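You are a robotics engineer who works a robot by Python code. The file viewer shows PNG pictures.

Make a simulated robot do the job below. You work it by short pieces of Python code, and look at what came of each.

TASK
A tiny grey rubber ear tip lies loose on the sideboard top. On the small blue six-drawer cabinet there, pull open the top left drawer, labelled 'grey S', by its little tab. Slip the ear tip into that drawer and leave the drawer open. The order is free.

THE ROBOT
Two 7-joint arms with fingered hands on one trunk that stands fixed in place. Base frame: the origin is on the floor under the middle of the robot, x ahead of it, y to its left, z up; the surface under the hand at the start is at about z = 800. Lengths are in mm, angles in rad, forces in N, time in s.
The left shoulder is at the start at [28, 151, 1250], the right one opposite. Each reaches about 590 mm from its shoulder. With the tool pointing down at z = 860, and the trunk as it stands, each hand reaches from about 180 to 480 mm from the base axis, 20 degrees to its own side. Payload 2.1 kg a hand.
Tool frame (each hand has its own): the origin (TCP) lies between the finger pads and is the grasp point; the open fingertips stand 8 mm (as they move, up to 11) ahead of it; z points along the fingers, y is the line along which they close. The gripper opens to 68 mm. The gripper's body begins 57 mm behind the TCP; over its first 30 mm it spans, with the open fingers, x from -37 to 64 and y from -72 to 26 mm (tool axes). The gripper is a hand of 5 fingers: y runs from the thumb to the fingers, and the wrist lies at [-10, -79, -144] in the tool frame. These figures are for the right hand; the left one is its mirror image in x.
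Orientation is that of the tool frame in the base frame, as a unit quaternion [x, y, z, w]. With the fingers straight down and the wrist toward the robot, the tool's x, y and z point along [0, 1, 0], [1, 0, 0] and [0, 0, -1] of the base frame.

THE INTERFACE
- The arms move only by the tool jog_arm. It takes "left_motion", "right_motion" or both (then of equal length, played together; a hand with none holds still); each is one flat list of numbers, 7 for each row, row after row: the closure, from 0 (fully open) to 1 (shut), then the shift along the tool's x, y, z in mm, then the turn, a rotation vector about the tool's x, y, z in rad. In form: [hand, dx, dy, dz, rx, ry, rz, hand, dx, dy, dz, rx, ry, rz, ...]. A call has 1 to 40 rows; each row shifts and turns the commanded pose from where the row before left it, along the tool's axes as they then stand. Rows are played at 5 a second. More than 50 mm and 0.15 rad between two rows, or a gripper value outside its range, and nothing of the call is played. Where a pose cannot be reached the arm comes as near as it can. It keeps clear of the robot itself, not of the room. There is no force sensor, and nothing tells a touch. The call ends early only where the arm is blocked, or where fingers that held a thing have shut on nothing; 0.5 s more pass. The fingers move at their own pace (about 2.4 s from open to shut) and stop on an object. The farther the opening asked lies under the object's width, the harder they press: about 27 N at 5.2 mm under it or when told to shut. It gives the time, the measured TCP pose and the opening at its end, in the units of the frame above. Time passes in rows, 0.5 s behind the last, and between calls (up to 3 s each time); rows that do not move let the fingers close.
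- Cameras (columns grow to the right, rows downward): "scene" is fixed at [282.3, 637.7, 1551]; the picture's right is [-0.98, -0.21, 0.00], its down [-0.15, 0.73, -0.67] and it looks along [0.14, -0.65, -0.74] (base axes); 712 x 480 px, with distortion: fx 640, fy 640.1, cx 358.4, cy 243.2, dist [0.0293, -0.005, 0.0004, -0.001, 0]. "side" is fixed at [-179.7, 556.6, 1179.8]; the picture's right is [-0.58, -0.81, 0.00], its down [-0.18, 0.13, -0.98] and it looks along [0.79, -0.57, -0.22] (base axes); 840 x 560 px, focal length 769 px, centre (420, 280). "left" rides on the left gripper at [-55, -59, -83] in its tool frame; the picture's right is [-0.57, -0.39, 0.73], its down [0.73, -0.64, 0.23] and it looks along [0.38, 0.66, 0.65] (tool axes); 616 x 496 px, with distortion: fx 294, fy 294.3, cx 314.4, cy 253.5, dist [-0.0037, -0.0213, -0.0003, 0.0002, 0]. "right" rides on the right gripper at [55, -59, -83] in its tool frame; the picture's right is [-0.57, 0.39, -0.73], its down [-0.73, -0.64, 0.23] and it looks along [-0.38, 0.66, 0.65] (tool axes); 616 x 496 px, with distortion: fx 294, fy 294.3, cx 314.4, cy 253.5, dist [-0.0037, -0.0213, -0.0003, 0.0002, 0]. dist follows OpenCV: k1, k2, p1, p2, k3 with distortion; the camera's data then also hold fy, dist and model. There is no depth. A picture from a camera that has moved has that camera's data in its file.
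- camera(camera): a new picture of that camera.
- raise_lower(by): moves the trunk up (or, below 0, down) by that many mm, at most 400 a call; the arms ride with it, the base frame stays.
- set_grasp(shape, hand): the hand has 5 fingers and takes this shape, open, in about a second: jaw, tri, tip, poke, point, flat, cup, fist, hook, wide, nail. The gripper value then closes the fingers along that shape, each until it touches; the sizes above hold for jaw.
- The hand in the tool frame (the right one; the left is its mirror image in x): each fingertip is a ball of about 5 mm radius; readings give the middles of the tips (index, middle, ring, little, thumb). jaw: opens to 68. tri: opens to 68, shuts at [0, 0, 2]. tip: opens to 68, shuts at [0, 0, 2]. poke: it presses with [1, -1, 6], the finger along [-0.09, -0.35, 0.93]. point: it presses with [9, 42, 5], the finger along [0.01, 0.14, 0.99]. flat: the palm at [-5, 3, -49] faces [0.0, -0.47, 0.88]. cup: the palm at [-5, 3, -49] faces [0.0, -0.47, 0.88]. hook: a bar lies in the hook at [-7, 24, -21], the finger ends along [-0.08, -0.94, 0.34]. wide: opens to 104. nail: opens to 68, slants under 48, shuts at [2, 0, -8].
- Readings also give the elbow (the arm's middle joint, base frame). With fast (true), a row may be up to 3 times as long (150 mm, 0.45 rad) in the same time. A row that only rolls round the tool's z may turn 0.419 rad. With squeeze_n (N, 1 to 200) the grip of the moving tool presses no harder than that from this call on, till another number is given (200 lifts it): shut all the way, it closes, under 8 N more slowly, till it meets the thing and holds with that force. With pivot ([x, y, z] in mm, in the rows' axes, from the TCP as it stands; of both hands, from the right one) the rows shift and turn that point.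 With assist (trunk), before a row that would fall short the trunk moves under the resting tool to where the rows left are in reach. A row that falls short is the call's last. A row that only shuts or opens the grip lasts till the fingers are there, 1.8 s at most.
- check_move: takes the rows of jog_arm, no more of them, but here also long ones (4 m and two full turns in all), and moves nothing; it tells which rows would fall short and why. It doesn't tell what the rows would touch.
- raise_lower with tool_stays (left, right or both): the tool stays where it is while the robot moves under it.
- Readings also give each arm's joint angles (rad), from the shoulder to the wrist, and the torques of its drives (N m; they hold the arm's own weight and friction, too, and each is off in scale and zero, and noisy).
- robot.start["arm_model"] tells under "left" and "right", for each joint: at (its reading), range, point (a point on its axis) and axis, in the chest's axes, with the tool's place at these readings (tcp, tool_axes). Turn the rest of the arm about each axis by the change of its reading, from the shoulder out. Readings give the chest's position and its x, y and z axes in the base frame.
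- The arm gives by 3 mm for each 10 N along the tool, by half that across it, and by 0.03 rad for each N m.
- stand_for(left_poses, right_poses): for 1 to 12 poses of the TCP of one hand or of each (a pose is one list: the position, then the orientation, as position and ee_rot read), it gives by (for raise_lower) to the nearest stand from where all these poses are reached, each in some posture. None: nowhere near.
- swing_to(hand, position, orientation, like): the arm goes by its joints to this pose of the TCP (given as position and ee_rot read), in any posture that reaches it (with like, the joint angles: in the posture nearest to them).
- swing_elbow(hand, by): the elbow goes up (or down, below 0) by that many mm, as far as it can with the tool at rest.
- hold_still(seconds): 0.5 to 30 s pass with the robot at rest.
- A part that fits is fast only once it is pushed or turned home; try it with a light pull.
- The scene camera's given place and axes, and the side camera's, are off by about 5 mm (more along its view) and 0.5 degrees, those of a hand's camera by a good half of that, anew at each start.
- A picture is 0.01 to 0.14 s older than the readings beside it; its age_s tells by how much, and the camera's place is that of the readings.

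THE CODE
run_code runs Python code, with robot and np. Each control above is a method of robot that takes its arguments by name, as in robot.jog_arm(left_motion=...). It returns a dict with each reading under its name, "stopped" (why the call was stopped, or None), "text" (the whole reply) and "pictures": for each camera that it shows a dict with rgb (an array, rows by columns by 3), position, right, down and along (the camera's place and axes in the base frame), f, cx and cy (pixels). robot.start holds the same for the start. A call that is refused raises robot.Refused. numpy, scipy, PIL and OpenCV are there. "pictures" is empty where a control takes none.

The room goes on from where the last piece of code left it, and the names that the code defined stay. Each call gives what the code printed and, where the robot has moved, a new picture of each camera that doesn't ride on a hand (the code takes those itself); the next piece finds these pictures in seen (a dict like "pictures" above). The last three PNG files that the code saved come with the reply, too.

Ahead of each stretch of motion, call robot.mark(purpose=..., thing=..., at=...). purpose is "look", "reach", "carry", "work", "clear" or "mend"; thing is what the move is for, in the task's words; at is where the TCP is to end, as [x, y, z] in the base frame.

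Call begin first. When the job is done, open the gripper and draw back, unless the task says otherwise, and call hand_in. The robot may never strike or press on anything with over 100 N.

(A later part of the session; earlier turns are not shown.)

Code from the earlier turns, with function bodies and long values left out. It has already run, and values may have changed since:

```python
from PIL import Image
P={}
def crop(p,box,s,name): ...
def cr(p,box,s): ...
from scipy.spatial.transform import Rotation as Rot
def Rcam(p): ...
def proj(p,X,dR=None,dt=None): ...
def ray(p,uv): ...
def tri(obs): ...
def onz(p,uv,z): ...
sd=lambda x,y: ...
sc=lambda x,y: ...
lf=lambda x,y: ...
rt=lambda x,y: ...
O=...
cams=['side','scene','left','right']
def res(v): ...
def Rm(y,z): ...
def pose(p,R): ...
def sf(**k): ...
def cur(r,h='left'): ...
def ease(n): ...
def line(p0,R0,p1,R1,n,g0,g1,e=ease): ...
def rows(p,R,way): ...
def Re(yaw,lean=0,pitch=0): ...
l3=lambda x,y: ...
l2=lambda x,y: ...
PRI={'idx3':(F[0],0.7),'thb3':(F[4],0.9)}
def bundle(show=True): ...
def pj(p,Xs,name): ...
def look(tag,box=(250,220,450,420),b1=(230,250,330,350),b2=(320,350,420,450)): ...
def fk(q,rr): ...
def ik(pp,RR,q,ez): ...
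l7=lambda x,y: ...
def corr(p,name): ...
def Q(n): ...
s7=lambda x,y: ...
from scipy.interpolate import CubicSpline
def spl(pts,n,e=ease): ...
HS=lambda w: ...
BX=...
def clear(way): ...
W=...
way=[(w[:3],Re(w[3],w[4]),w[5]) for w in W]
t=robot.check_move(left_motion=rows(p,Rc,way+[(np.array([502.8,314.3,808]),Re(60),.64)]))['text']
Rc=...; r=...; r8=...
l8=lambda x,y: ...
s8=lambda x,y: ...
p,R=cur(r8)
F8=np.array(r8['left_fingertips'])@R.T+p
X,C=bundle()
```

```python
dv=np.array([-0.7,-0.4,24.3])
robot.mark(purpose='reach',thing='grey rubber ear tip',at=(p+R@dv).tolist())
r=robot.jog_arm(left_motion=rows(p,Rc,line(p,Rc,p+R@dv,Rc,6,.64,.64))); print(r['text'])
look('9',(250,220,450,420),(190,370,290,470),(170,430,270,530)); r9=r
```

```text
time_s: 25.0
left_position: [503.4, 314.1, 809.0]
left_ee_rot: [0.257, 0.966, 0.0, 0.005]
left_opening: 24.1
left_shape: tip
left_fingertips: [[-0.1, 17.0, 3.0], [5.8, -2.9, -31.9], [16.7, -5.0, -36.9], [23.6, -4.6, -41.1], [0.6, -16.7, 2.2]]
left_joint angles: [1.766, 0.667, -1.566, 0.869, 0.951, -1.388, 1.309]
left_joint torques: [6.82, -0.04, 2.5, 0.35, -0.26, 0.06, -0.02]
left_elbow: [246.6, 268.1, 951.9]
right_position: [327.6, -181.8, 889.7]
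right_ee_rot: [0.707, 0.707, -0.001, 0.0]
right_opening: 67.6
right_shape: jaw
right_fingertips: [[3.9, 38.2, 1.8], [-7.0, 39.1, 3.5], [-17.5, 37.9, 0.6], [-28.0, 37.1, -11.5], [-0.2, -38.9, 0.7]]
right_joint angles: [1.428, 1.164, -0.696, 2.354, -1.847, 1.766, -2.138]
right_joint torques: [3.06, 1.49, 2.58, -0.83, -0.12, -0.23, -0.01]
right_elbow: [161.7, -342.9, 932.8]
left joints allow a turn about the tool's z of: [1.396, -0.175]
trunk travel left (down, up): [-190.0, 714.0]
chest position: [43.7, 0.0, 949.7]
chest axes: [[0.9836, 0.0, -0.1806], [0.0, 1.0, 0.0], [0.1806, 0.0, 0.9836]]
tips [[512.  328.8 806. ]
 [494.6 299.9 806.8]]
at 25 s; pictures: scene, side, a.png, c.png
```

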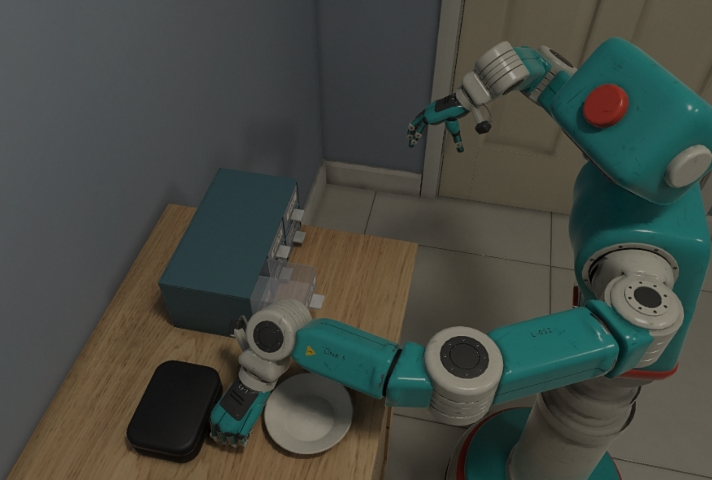

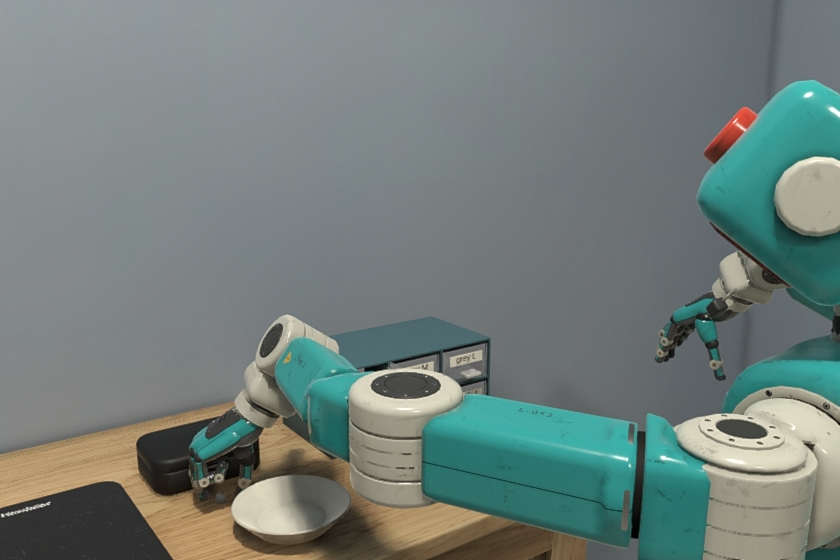

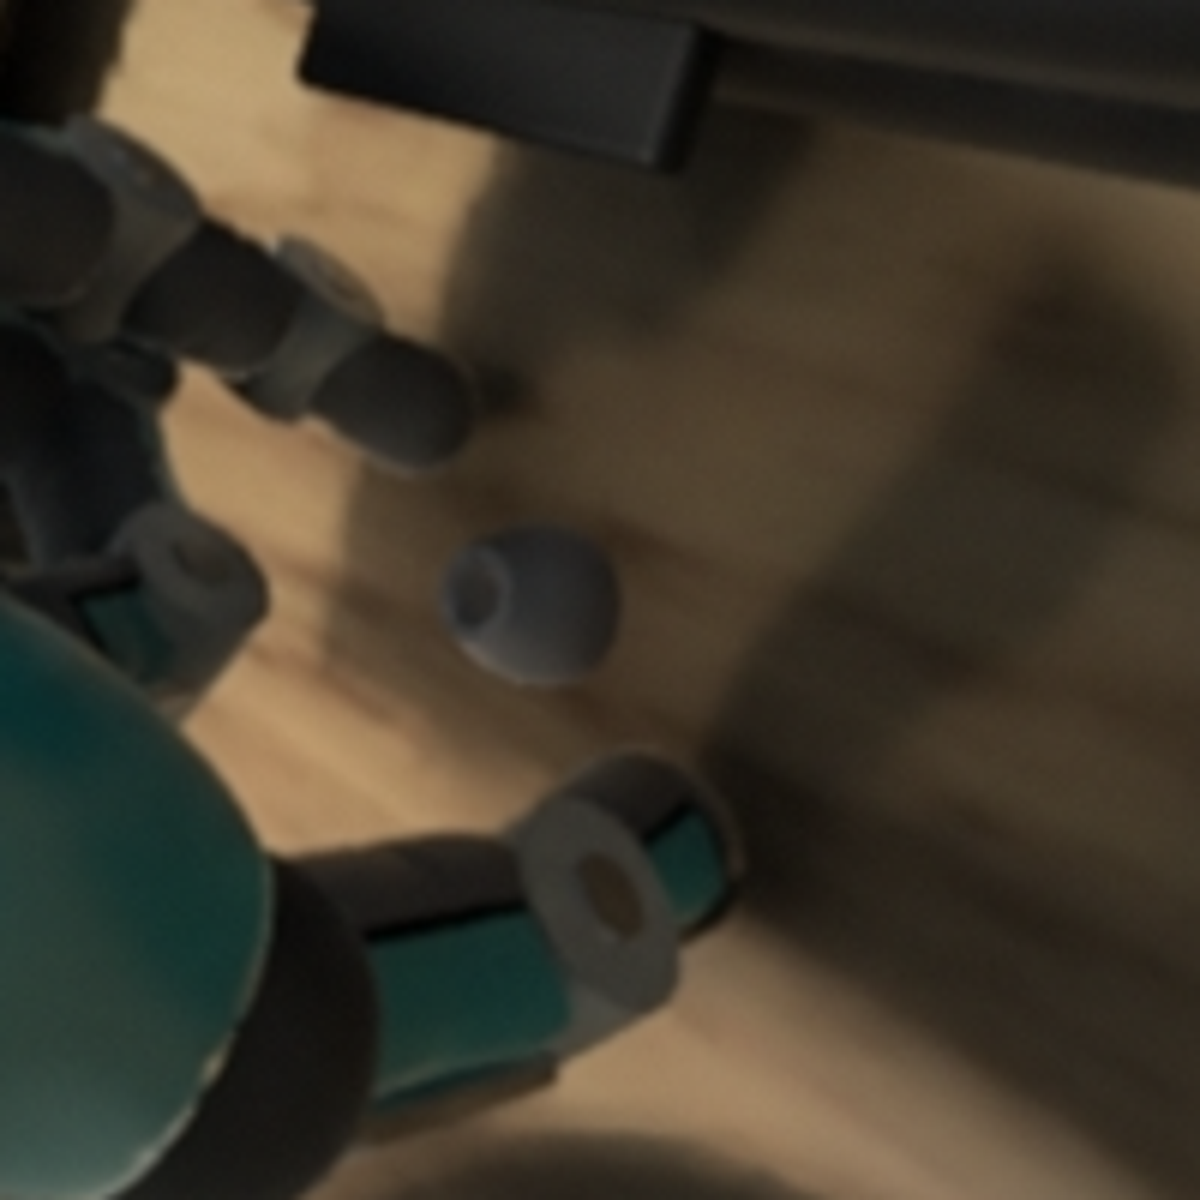

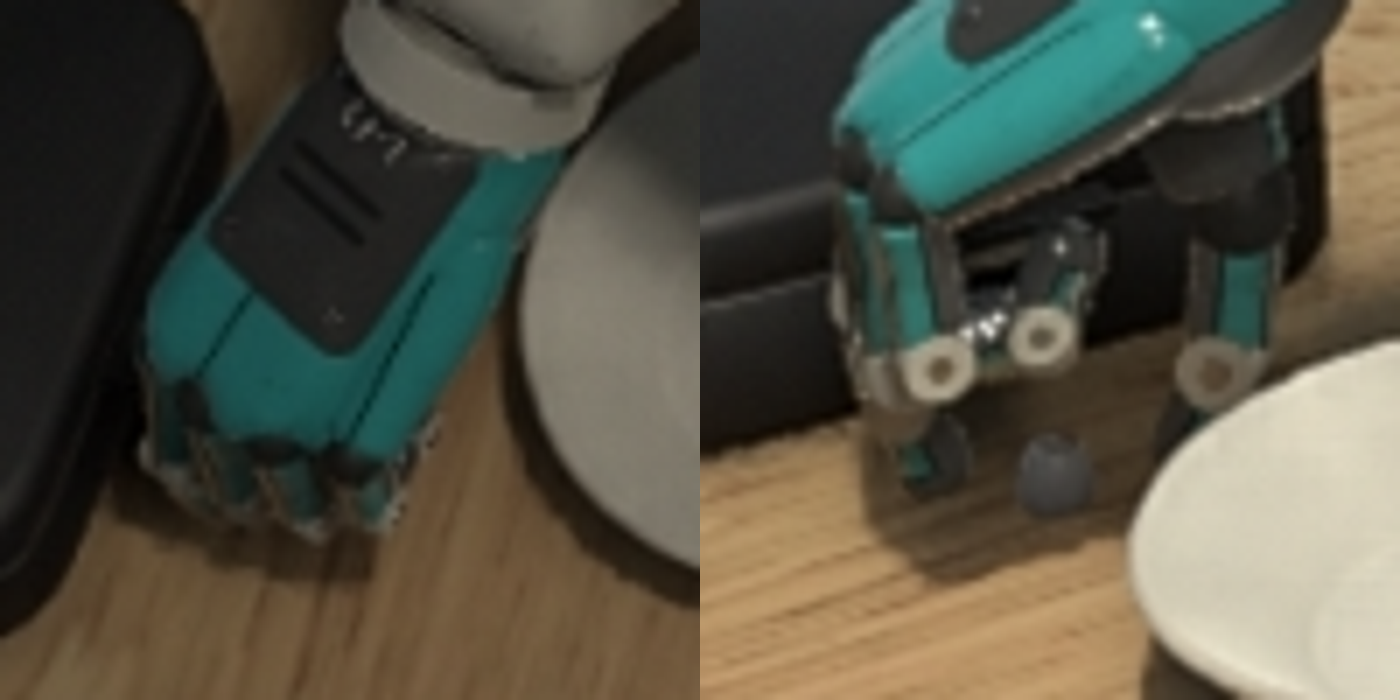

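```python
p,R=cur(r)
e1=R.T@(onz(Q('left9'),l8(531,606),803.4)-p); e2=R.T@(onz(Q('left9'),l8(473,594),808.9)-p); print(e1,e2,R.T@(X['ear']-p))
dv=np.array([np.clip((e1[0]+e2[0])/2-0.1,-1,1),np.clip((e1[1]+e2[1])/2,-1,1),1.4]); print(dv)
robot.mark(purpose='reach',thing='grey rubber ear tip',at=(p+R@dv).tolist())
r=robot.jog_arm(left_motion=[.70,*dv,0,0,0, .76,0,0,0,0,0,0, 1,0,0,0,0,0,0],squeeze_n=4); print(r['text'])
look('10',(250,220,450,420),(190,370,290,470),(170,430,270,530)); r10=r
```

```text
[ 0.98428188 -2.05620662  5.58547548] [ 0.756757   -1.82303548  0.08799969] [ 1.09563275 -0.3417219   5.61937851]
[ 0.77051944 -1.          1.4       ]
time_s: 26.5
left_position: [501.9, 313.1, 806.8]
left_ee_rot: [0.257, 0.966, 0.0, 0.004]
left_opening: 13.3
left_shape: tip
left_fingertips: [[-0.3, 6.8, 1.4], [5.5, -3.0, -36.3], [16.3, -4.4, -39.8], [23.4, -3.3, -44.2], [0.0, -8.2, 0.2]]
left_joint angles: [1.761, 0.675, -1.567, 0.888, 0.949, -1.391, 1.319]
left_joint torques: [6.97, -0.68, 2.5, 0.11, -0.24, 0.07, -0.06]
left_elbow: [245.5, 270.1, 950.7]
right_position: [327.6, -181.9, 889.7]
right_ee_rot: [0.707, 0.707, -0.001, 0.0]
right_opening: 67.6
right_shape: jaw
right_fingertips: [[3.9, 38.2, 1.8], [-7.0, 39.1, 3.5], [-17.5, 37.9, 0.6], [-28.0, 37.1, -11.5], [-0.2, -38.9, 0.7]]
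right_joint angles: [1.428, 1.164, -0.696, 2.354, -1.848, 1.766, -2.138]
right_joint torques: [3.05, 1.37, 2.54, -0.95, -0.13, -0.22, -0.01]
right_elbow: [162.9, -346.0, 932.1]
left joints allow a turn about the tool's z of: [1.396, -0.175]
trunk travel left (down, up): [-190.0, 714.0]
chest position: [43.6, -0.1, 949.7]
chest axes: [[0.9836, 0.0, -0.1805], [0.0, 1.0, 0.0001], [0.1805, -0.0001, 0.9836]]
tips [[505.6 318.8 805.4]
 [497.8 306.  806.6]]
at 26 s; pictures: scene, side, a.png, c.png
```

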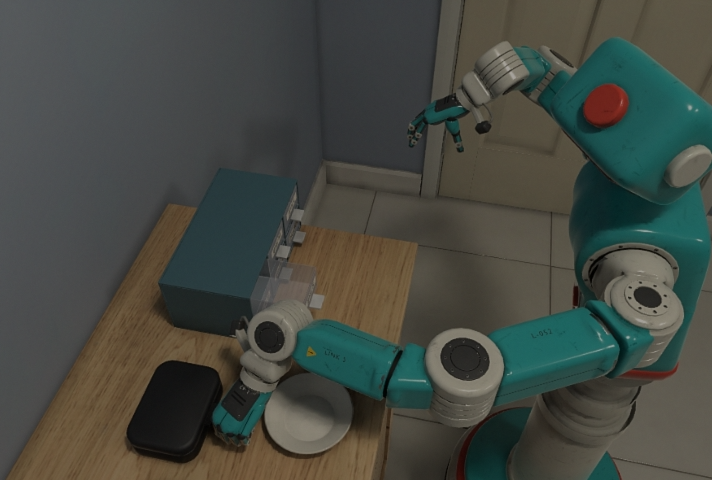

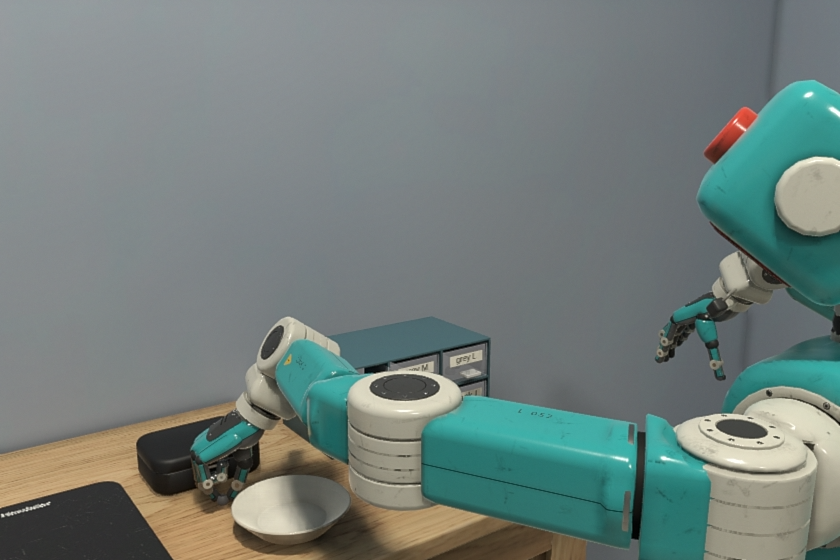

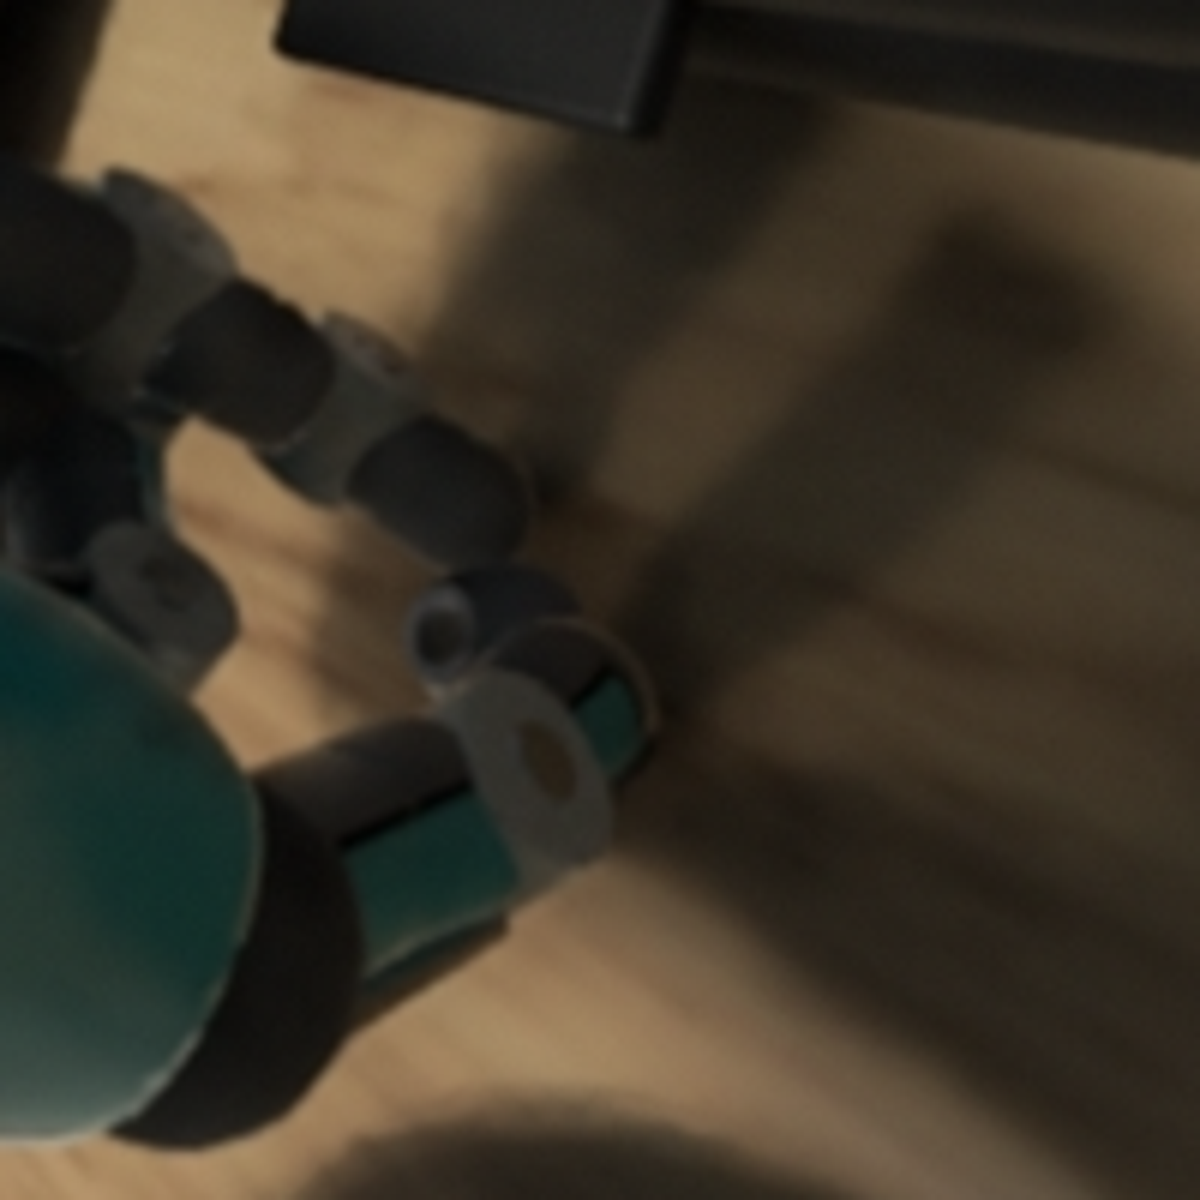

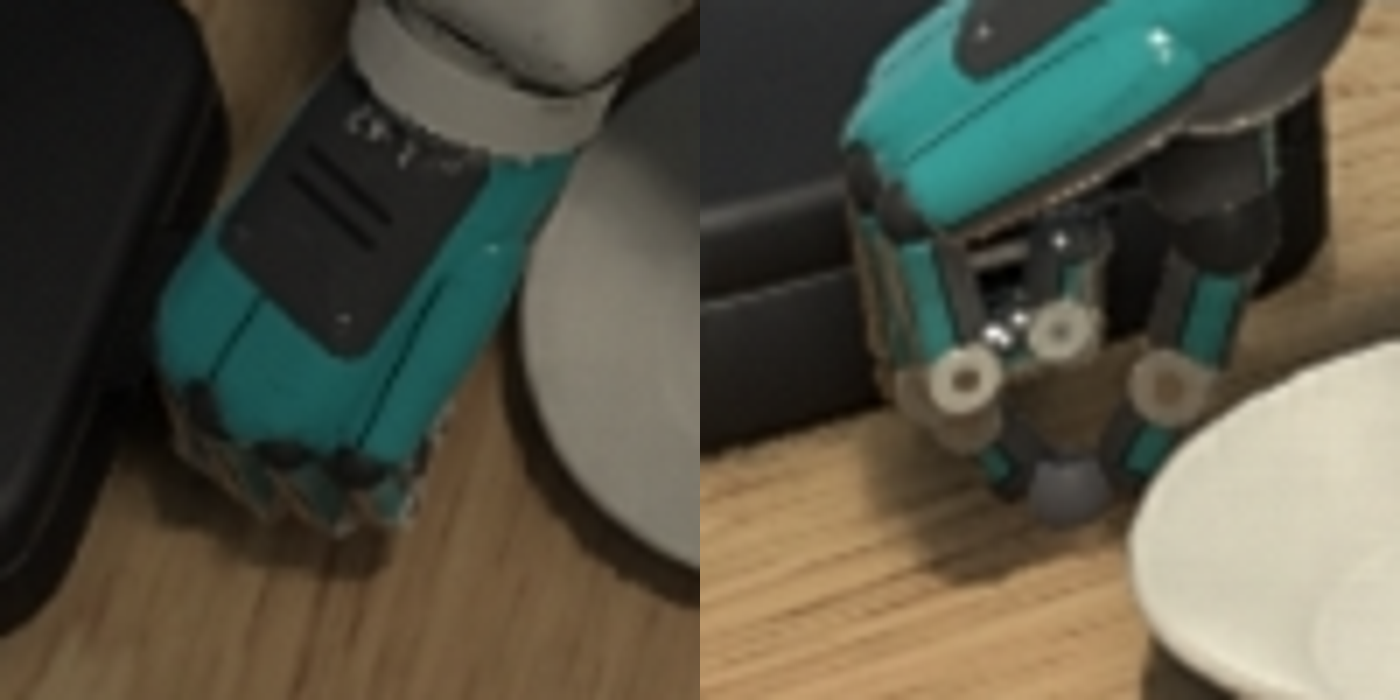

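```python
p,R=cur(r)
for tag,a,b,rr in [('9',(531,606),(1055,474),r9),('10',(497,640),(1068,491),r10)]:
    x,e=tri([(Q('left'+tag),l8(*a)),(Q('side'),s8(*b))]); pp,RR=cur(rr); print(x,RR.T@(x-pp),e)
def enh(p,box,s,g=0.6):
    a=cr(p,box,s).astype(float)/255; a=a/np.percentile(a,99.5); return (np.clip(a,0,1)**g*255).astype(np.uint8)
def avg(c,n=6):
    ps=[robot.camera(camera=c) for _ in range(n)]; q=dict(ps[-1]['pictures'][c]); q['rgb']=np.mean([x['pictures'][c]['rgb'] for x in ps],0).astype(np.uint8); return q,ps[-1]
a,ra=avg('left',1); b,_=avg('side',1); print(ra['text'])
Image.fromarray(np.hstack([enh(a,(295,285,375,365),9),enh(b,(202,478,242,518),18)])).save('a.png')
```

```text
[502.06424477 313.77792004 803.64975296] [ 1.05078137 -0.9570074   5.33789436] [[-1.8, -2.1], [0.9, 0.4]]
[499.0671977  314.0948599  802.98795676] [ 2.98205168 -0.55215611  3.78796517] [[0.0, 0.0], [-0.0, -0.1]]
taken
at 26 s; pictures: a.png
```

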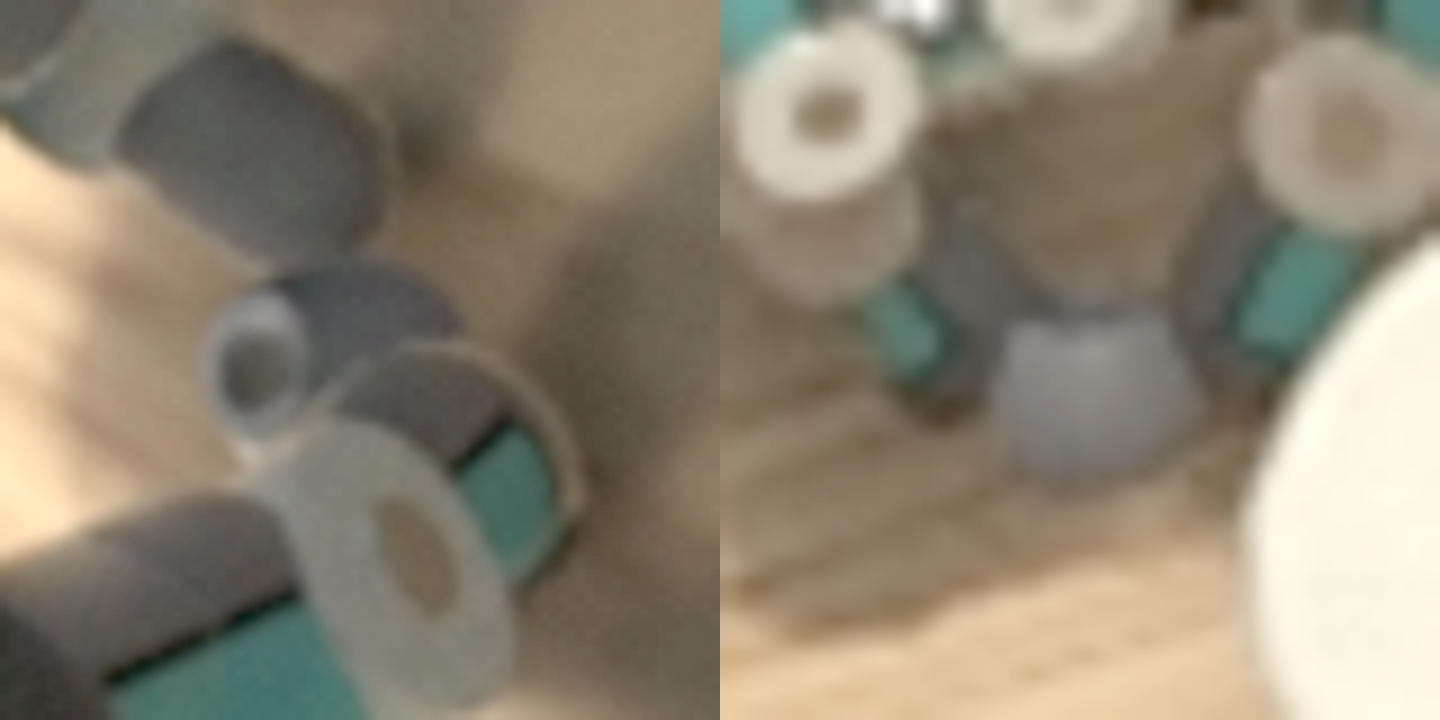

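```python
robot.mark(purpose='carry',thing='grey rubber ear tip',at=(p+[0,0,10]).tolist())
r=robot.jog_arm(left_motion=[1,0,0,-1.5,0,0,0, 1,0,0,-3.5,0,0,0, 1,0,0,-5,0,0,0]); print(r['text'])
look('11',(250,220,450,420),(190,370,290,470),(170,430,270,530)); r11=r
Image.fromarray(np.hstack([enh(P['left11'],(295,285,375,365),9),enh(P['side11'],(202,470,242,510),18)])).save('b.png')
```

```text
time_s: 27.4
left_position: [500.5, 312.3, 816.3]
left_ee_rot: [0.257, 0.966, 0.0, 0.003]
left_opening: 11.2
left_shape: tip
left_fingertips: [[-1.4, 5.6, 1.9], [5.5, -3.0, -36.3], [16.3, -4.4, -39.8], [23.4, -3.3, -44.2], [0.0, -8.2, 0.2]]
left_joint angles: [1.782, 0.674, -1.559, 0.888, 0.951, -1.414, 1.306]
left_joint torques: [7.37, -0.7, 2.63, 0.29, -0.3, 0.06, -0.08]
left_elbow: [243.2, 270.0, 955.0]
right_position: [327.7, -181.9, 889.7]
right_ee_rot: [0.707, 0.707, -0.001, 0.0]
right_opening: 67.6
right_shape: jaw
right_fingertips: [[3.9, 38.2, 1.8], [-7.0, 39.1, 3.5], [-17.5, 37.9, 0.6], [-28.0, 37.1, -11.5], [-0.2, -38.9, 0.7]]
right_joint angles: [1.428, 1.164, -0.696, 2.354, -1.848, 1.766, -2.138]
right_joint torques: [2.94, 1.44, 2.64, -0.99, -0.1, -0.22, -0.01]
right_elbow: [161.8, -347.4, 933.4]
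left joints allow a turn about the tool's z of: [1.396, -0.175]
trunk travel left (down, up): [-190.0, 714.0]
chest position: [43.6, -0.1, 949.7]
chest axes: [[0.9836, 0.0, -0.1805], [0.0, 1.0, 0.0001], [0.1805, -0.0001, 0.9836]]
tips [[504.5 316.5 814.4]
 [496.4 305.2 816.1]]
at 27 s; pictures: scene, side, a.png, c.png, b.png
```

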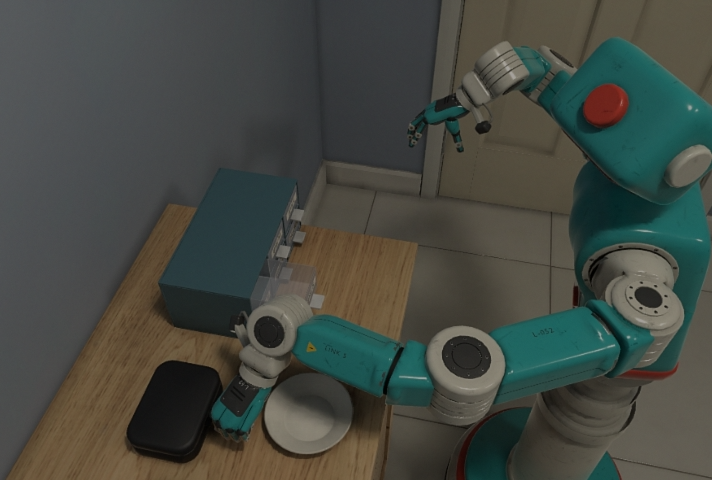

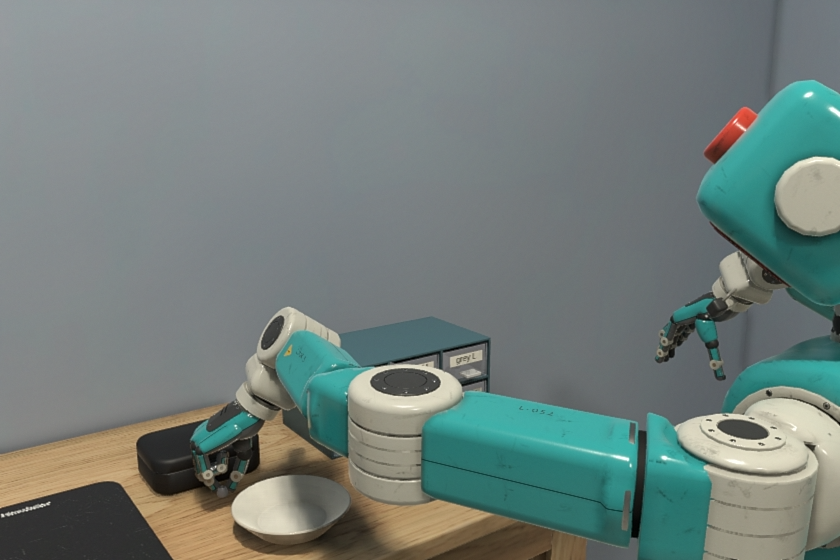

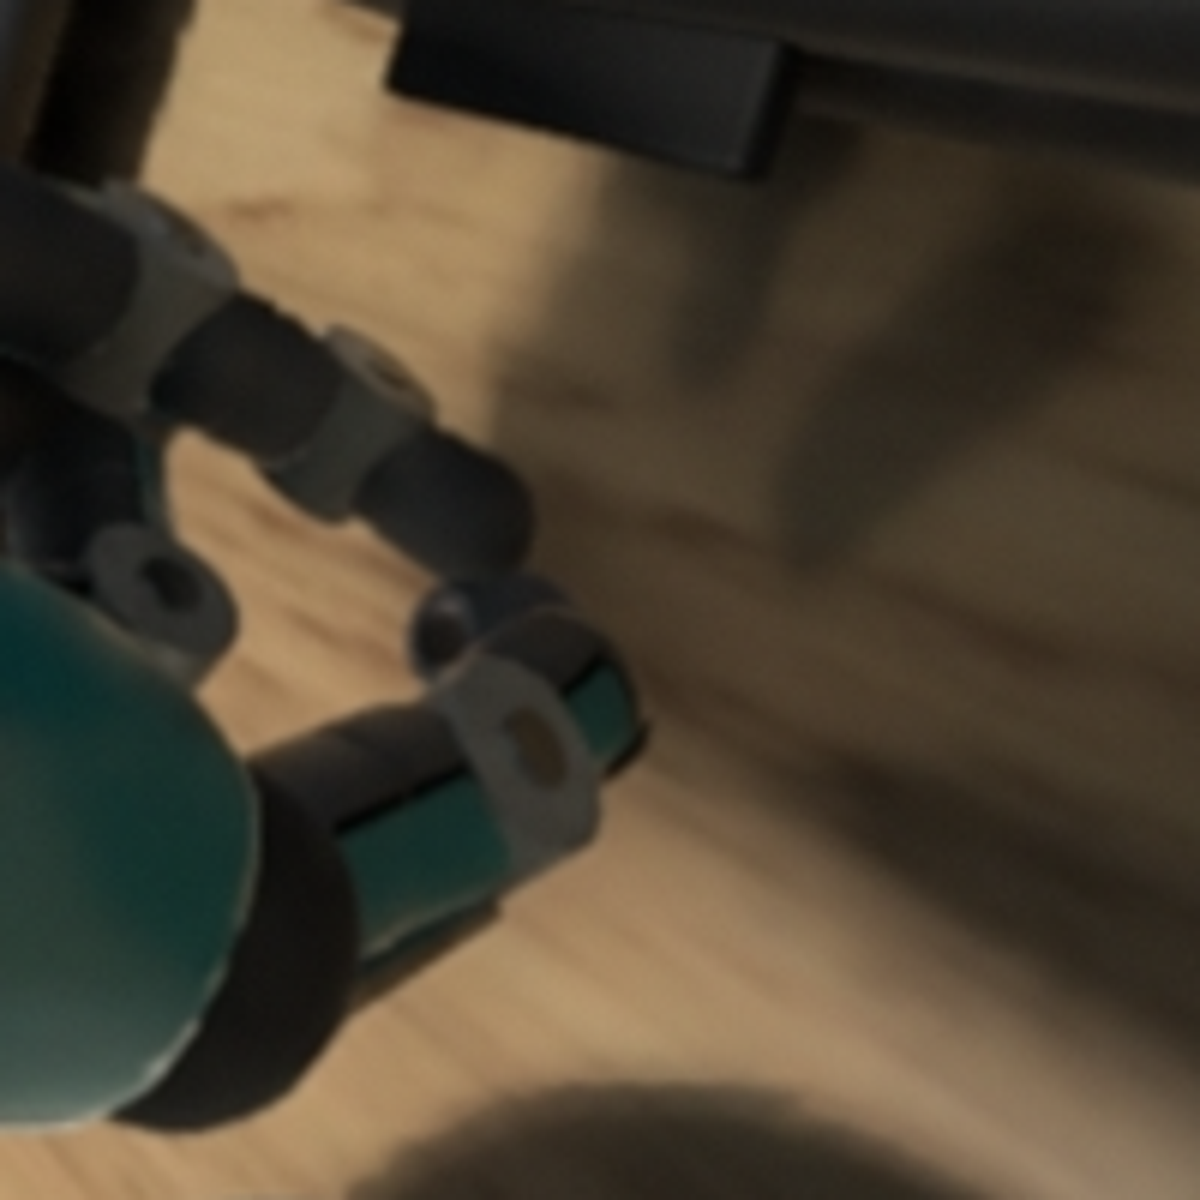

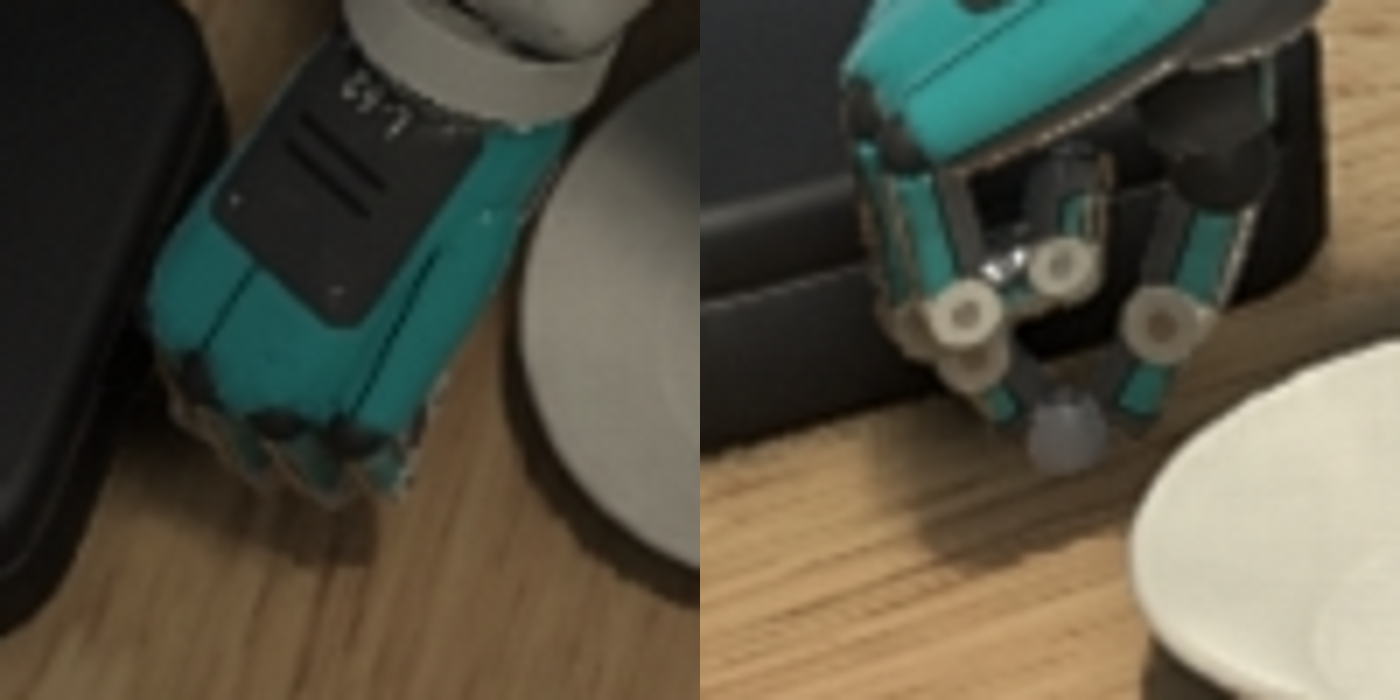

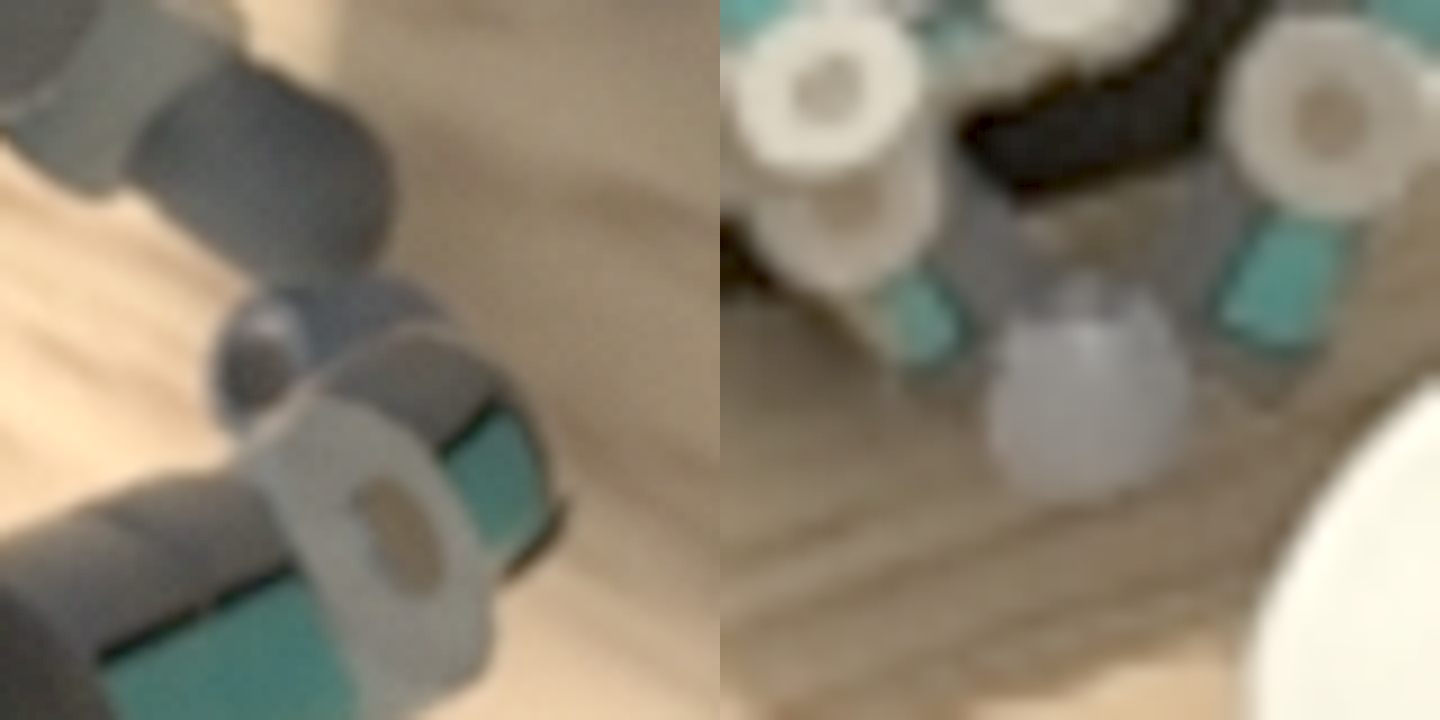

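```python
r=robot.hold_still(seconds=0.6); print(r['time_s'],r['left_opening'],r['left_fingertips'],r['left_position'])
look('12',(250,220,450,420),(190,370,290,470),(170,430,270,530)); r12=r
Image.fromarray(np.hstack([enh(P['left12'],(295,285,375,365),9),enh(P['side12'],(202,470,242,510),18)])).save('b.png')
import os; os.remove('a.png'); os.remove('c.png')
```

```text
28.0 11.2 [[-1.4, 5.6, 1.9], [5.5, -3.0, -36.3], [16.3, -4.4, -39.8], [23.4, -3.3, -44.2], [0.0, -8.2, 0.2]] [500.6, 312.3, 816.4]
tips [[504.6 316.5 814.5]
 [496.5 305.2 816.2]]
at 28 s; pictures: scene, side, b.png
```

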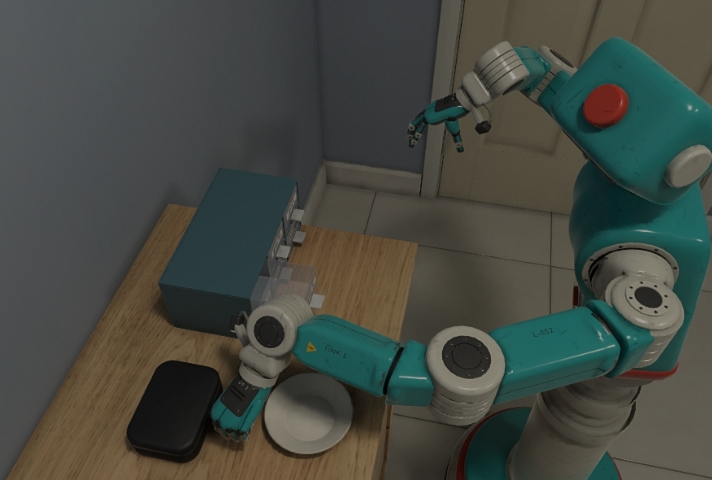

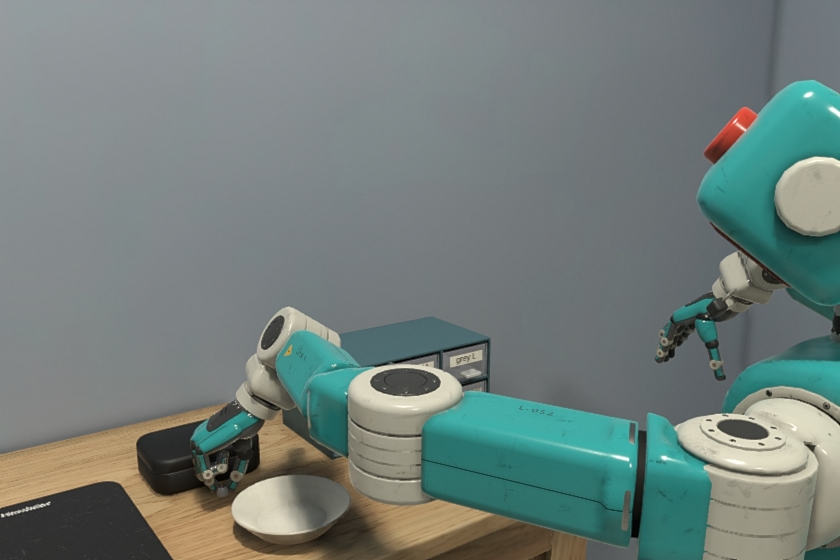

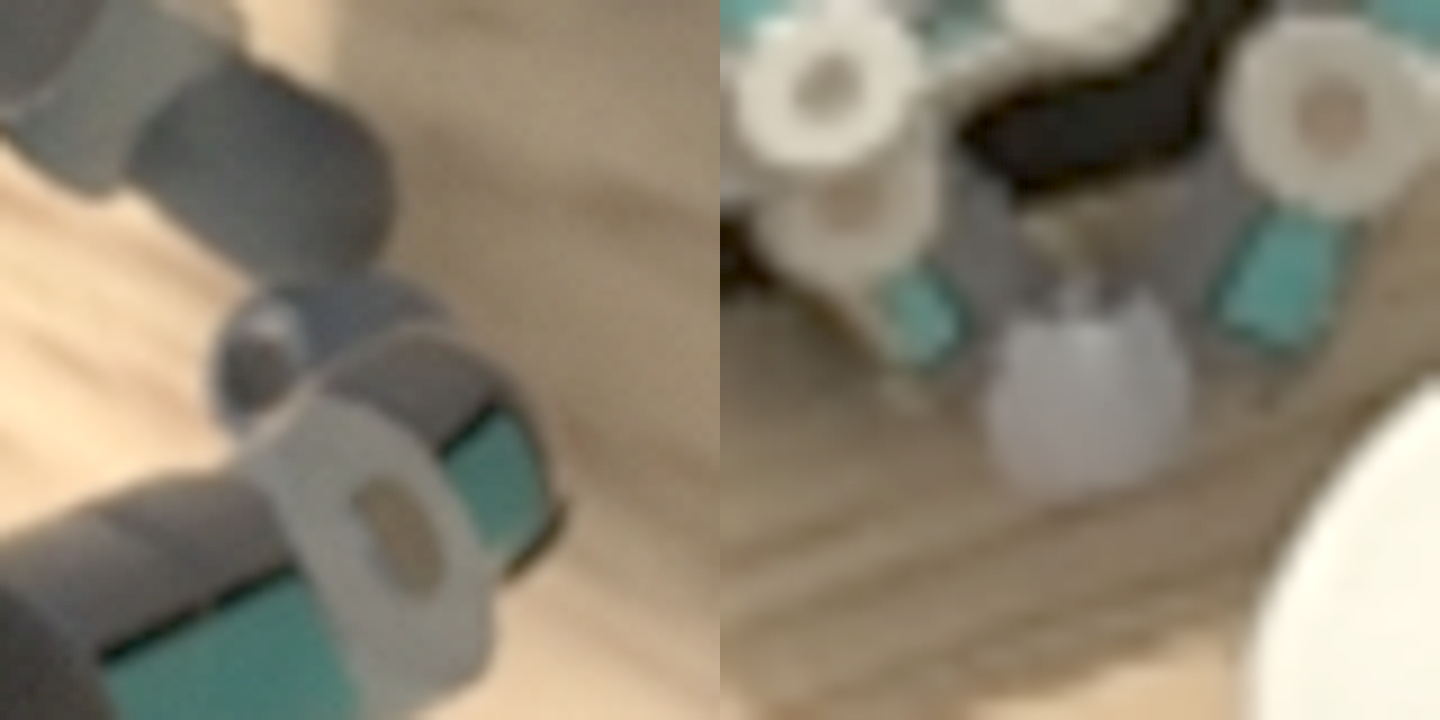

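```python
def ontool(pic,uv,rr,x):
    pp,RR=cur(rr); o,v=ray(pic,uv); o=RR.T@(o-pp); v=RR.T@v; return (o+v*(x-o[0])/v[0]).round(1)
p,R=cur(r11)
x,e=tri([(Q('side'),s8(963,313)),(Q('scene'),np.array([190+405/7,370+478/7]))]); print('little PIP outer',R.T@(x-p),e)
for n,uv,rr,x in [('lit DIP',(1060,265),r11,31),('idx DIP',(972,360),r11,5),('thb IP',(1160,323),r11,6),('thb MCP',(1222,165),r11,0),('idx DIP o',(872,262),r8,5),('idx PIP o edge',(803,140),r8,-5),('thb IP o',(1195,218),r8,6),('thb MCP o',(1220,45),r8,0)]:
    print(n,ontool(Q('side'),s8(*uv),rr,x))
p8,R8=cur(r8)
for n,a,b in [('thb IP',(600,895),(1215,205)),('thb MCP',(230,1010),(1220,45)),('idx PIP',(110,220),(845,150))]:
    x,e=tri([(Q('left8'),l8(*a)),(Q('side'),s8(*b))]); print(n,(R8.T@(x-p8)).round(1),e)
```

```text
little PIP outer [ 33.27170323   7.55174929 -29.95388663] [[-0.1, -0.0], [0.0, -0.0]]
lit DIP [ 31.   -5.1 -35.2]
idx DIP [ 5.  12.3 -8.8]
thb IP [  6.  -13.7 -13.6]
thb MCP [  0.  -22.5 -34. ]
idx DIP o [ 5.  21.9 -7.7]
idx PIP o edge [ -5.   32.2 -21.6]
thb IP o [  6.  -22.2 -12.8]
thb MCP o [  0.  -26.  -35.6]
thb IP [ -3.8 -23.3 -10. ] [[0.8, 1.0], [-0.4, -0.2]]
thb MCP [ -2.2 -26.  -34.5] [[-0.9, -1.3], [0.3, 0.1]]
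idx PIP [ -2.3  26.5 -21.7] [[1.3, 1.3], [-0.5, -0.6]]
at 28 s; pictures: none, as the robot has not moved
```

```python
SP=[((0,13.5,2),5.5),((0,18,-7),7),((-3,24,-21),8),((-5,22,-35),7),((0,-14,1),6),((0,-20,-11),8.5),((0,-23,-24),7),((-1,-25,-35),9.5),((0,-27,-50),15),((9,17,-20),8),((20,13,-24),8),((29,9,-28),7),((28,-5,-33),7)]
cs=np.array([c for c,_ in SP],float); rs=np.array([x for _,x in SP])
def gap(q,S):
    x=q+cs@S.T; h=np.maximum(0,x[:,2]-895); h2=np.maximum(0,x[:,2]-901)
    return min((np.hypot(np.maximum(0,dd),hh)-rs).min() for dd,hh in [(x[:,0]-453.5,h),(519.5-x[:,0],h2),(x[:,1]-109,h),(173-x[:,1],h)])
B={}
for yaw in (30,40,45,50,55,60,70):
    S=Re(yaw); B[yaw]=max((gap(np.array([x,y,865.]),S),x,y) for x in range(478,498) for y in range(130,150)); print(yaw,B[yaw])
yaw=50; Rd=Re(yaw); tgt=np.array([B[yaw][1],B[yaw][2],865.])
p,R=cur(r)
W=spl([[*p,60],[499,308,850,60],[495,275,905,58],[490,205,932,53],[tgt[0],tgt[1]+14,926,50.3],[tgt[0],tgt[1],910,50]],17)
way=[(w[:3],Re(w[3]),1) for w in W]; print(W.round(1)); print(clear(way[:-3]))
t=robot.check_move(left_motion=rows(p,Rc,way+[(tgt,Rd,1)]))['text']; print(t)
if t.startswith('every') and B[yaw][0]>4:
    robot.mark(purpose='carry',thing='grey rubber ear tip',at=W[-1,:3].tolist())
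    r=robot.jog_arm(left_motion=rows(p,Rc,way)); Rc=Rd; print(r['text'])
    look('13',(216,96,616,496),(220,210,360,350),(300,310,440,450)); r13=r
```

```text
30 (np.float64(2.385263290251288), 486, 134)
40 (np.float64(1.8275014627220436), 489, 136)
45 (np.float64(1.3375516881068066), 491, 137)
50 (np.float64(1.4647593310195646), 492, 139)
55 (np.float64(1.6335166293293941), 493, 140)
60 (np.float64(1.705771365940052), 495, 142)
70 (np.float64(0.9407568087299829), 497, 142)
[[500.5 312.1 818.9  60. ]
 [500.2 311.6 825.8  60. ]
 [499.7 310.4 836.6  60.1]
 [499.  307.8 850.7  60. ]
 [498.1 302.3 867.   59.7]
 [497.  293.1 884.2  59.2]
 [495.6 280.1 900.3  58.4]
 [493.7 263.6 913.3  57.2]
 [491.8 244.4 922.5  55.7]
 [490.4 223.3 928.7  54.2]
 [490.  201.7 932.5  52.8]
 [490.7 181.2 934.   51.6]
 [491.5 164.3 931.6  50.7]
 [492.  152.3 925.5  50.3]
 [492.1 144.8 917.8  50.1]
 [492.  140.5 912.1  50. ]
 [492.  139.  910.   50. ]]
{'drawer': (22.5, 13, (0, -5, 2)), 'tab': (61.3, 13, (0, -5, 2)), 'cab': (26.8, 13, (0, 5, 3)), 'case': (16.4, 0, (-3, 15, -22)), 'table': (9.9, 0, (0, -5, 2)), 'saucer': (14.9, 0, (0, -11, -10))}
every row is in reach
left fingertips at the last pose, as now bent (base frame): [[498.0, 144.0, 864.0], [486.0, 142.0, 902.0], [478.0, 147.0, 906.0], [472.0, 152.0, 910.0], [488.0, 134.0, 865.0]]
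at 28 s; pictures: scene, side
```

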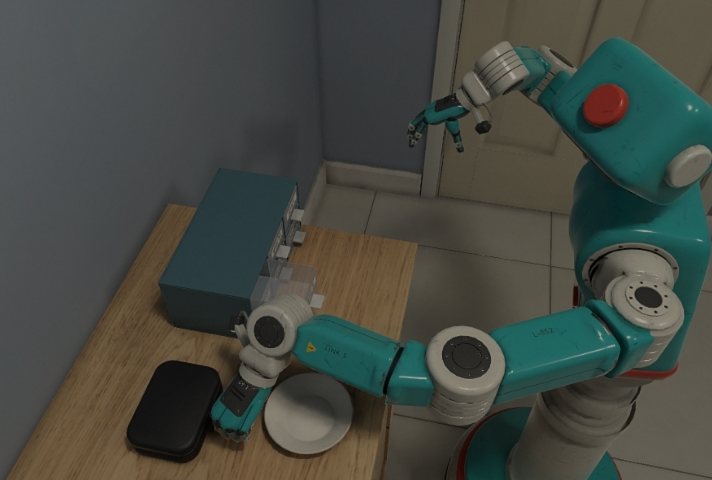

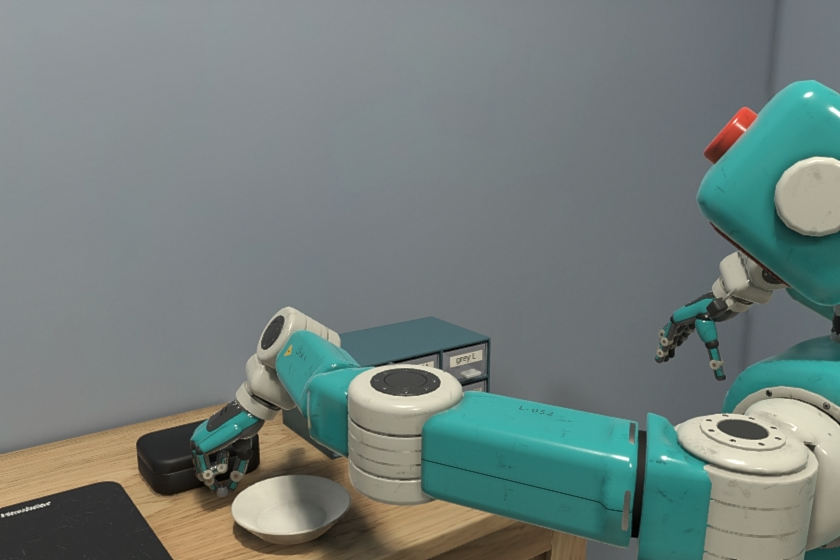

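```python
from scipy.optimize import minimize
out=[]
for z in (866,870,874):
    res_=[]
    for yaw in (20,30,40,50,60):
        for lean in (0,-10,-20,-30):
            for pitch in (0,10):
                S=Re(yaw,lean,pitch)
                m=minimize(lambda v:-gap(np.array([v[0],v[1],z]),S),[487,141],method='Nelder-Mead',options=dict(initial_simplex=[[484,138],[492,139],[487,146]]))
                res_.append((round(-m.fun,1),yaw,lean,pitch,m.x.round(1).tolist()))
    res_.sort(reverse=True); print(z,res_[:6]); print('  ',[x for x in res_ if x[2]==-10][:3],[x for x in res_ if x[2]==0][:2])
```

```text
866 [(np.float64(3.7), 30, -20, 0, [481.4, 145.4]), (np.float64(3.0), 30, 0, 0, [486.0, 133.4]), (np.float64(2.9), 30, -10, 0, [483.5, 138.8]), (np.float64(2.3), 60, 0, 0, [489.8, 141.4]), (np.float64(2.3), 40, -20, 0, [480.6, 146.2]), (np.float64(2.2), 40, 0, 0, [484.5, 135.8])]
   [(np.float64(2.9), 30, -10, 0, [483.5, 138.8]), (np.float64(2.1), 40, -10, 0, [479.8, 140.8]), (np.float64(2.0), 30, -10, 10, [488.5, 142.3])] [(np.float64(3.0), 30, 0, 0, [486.0, 133.4]), (np.float64(2.3), 60, 0, 0, [489.8, 141.4])]
870 [(np.float64(4.5), 30, -10, 0, [482.9, 139.2]), (np.float64(4.4), 30, 0, 0, [484.8, 132.2]), (np.float64(4.3), 40, -10, 0, [481.0, 140.7]), (np.float64(3.8), 60, 0, 0, [490.2, 139.9]), (np.float64(3.8), 40, 0, 0, [485.8, 134.6]), (np.float64(3.8), 30, -20, 0, [481.3, 144.5])]
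   [(np.float64(4.5), 30, -10, 0, [482.9, 139.2]), (np.float64(4.3), 40, -10, 0, [481.0, 140.7]), (np.float64(3.5), 50, -10, 0, [481.8, 141.8])] [(np.float64(4.4), 30, 0, 0, [484.8, 132.2]), (np.float64(3.8), 60, 0, 0, [490.2, 139.9])]
874 [(np.float64(6.2), 40, -10, 0, [482.6, 139.9]), (np.float64(5.6), 40, -20, 10, [483.2, 150.7]), (np.float64(5.4), 40, -20, 0, [480.3, 144.9]), (np.float64(5.3), 50, -10, 0, [484.9, 141.3]), (np.float64(5.3), 50, -20, 0, [478.5, 145.7]), (np.float64(5.1), 40, -10, 10, [485.7, 145.4])]
   [(np.float64(6.2), 40, -10, 0, [482.6, 139.9]), (np.float64(5.3), 50, -10, 0, [484.9, 141.3]), (np.float64(5.1), 40, -10, 10, [485.7, 145.4])] [(np.float64(4.9), 40, 0, 0, [484.3, 135.3]), (np.float64(4.7), 50, 0, 0, [486.0, 137.9])]
at 28 s; pictures: none, as the robot has not moved
```

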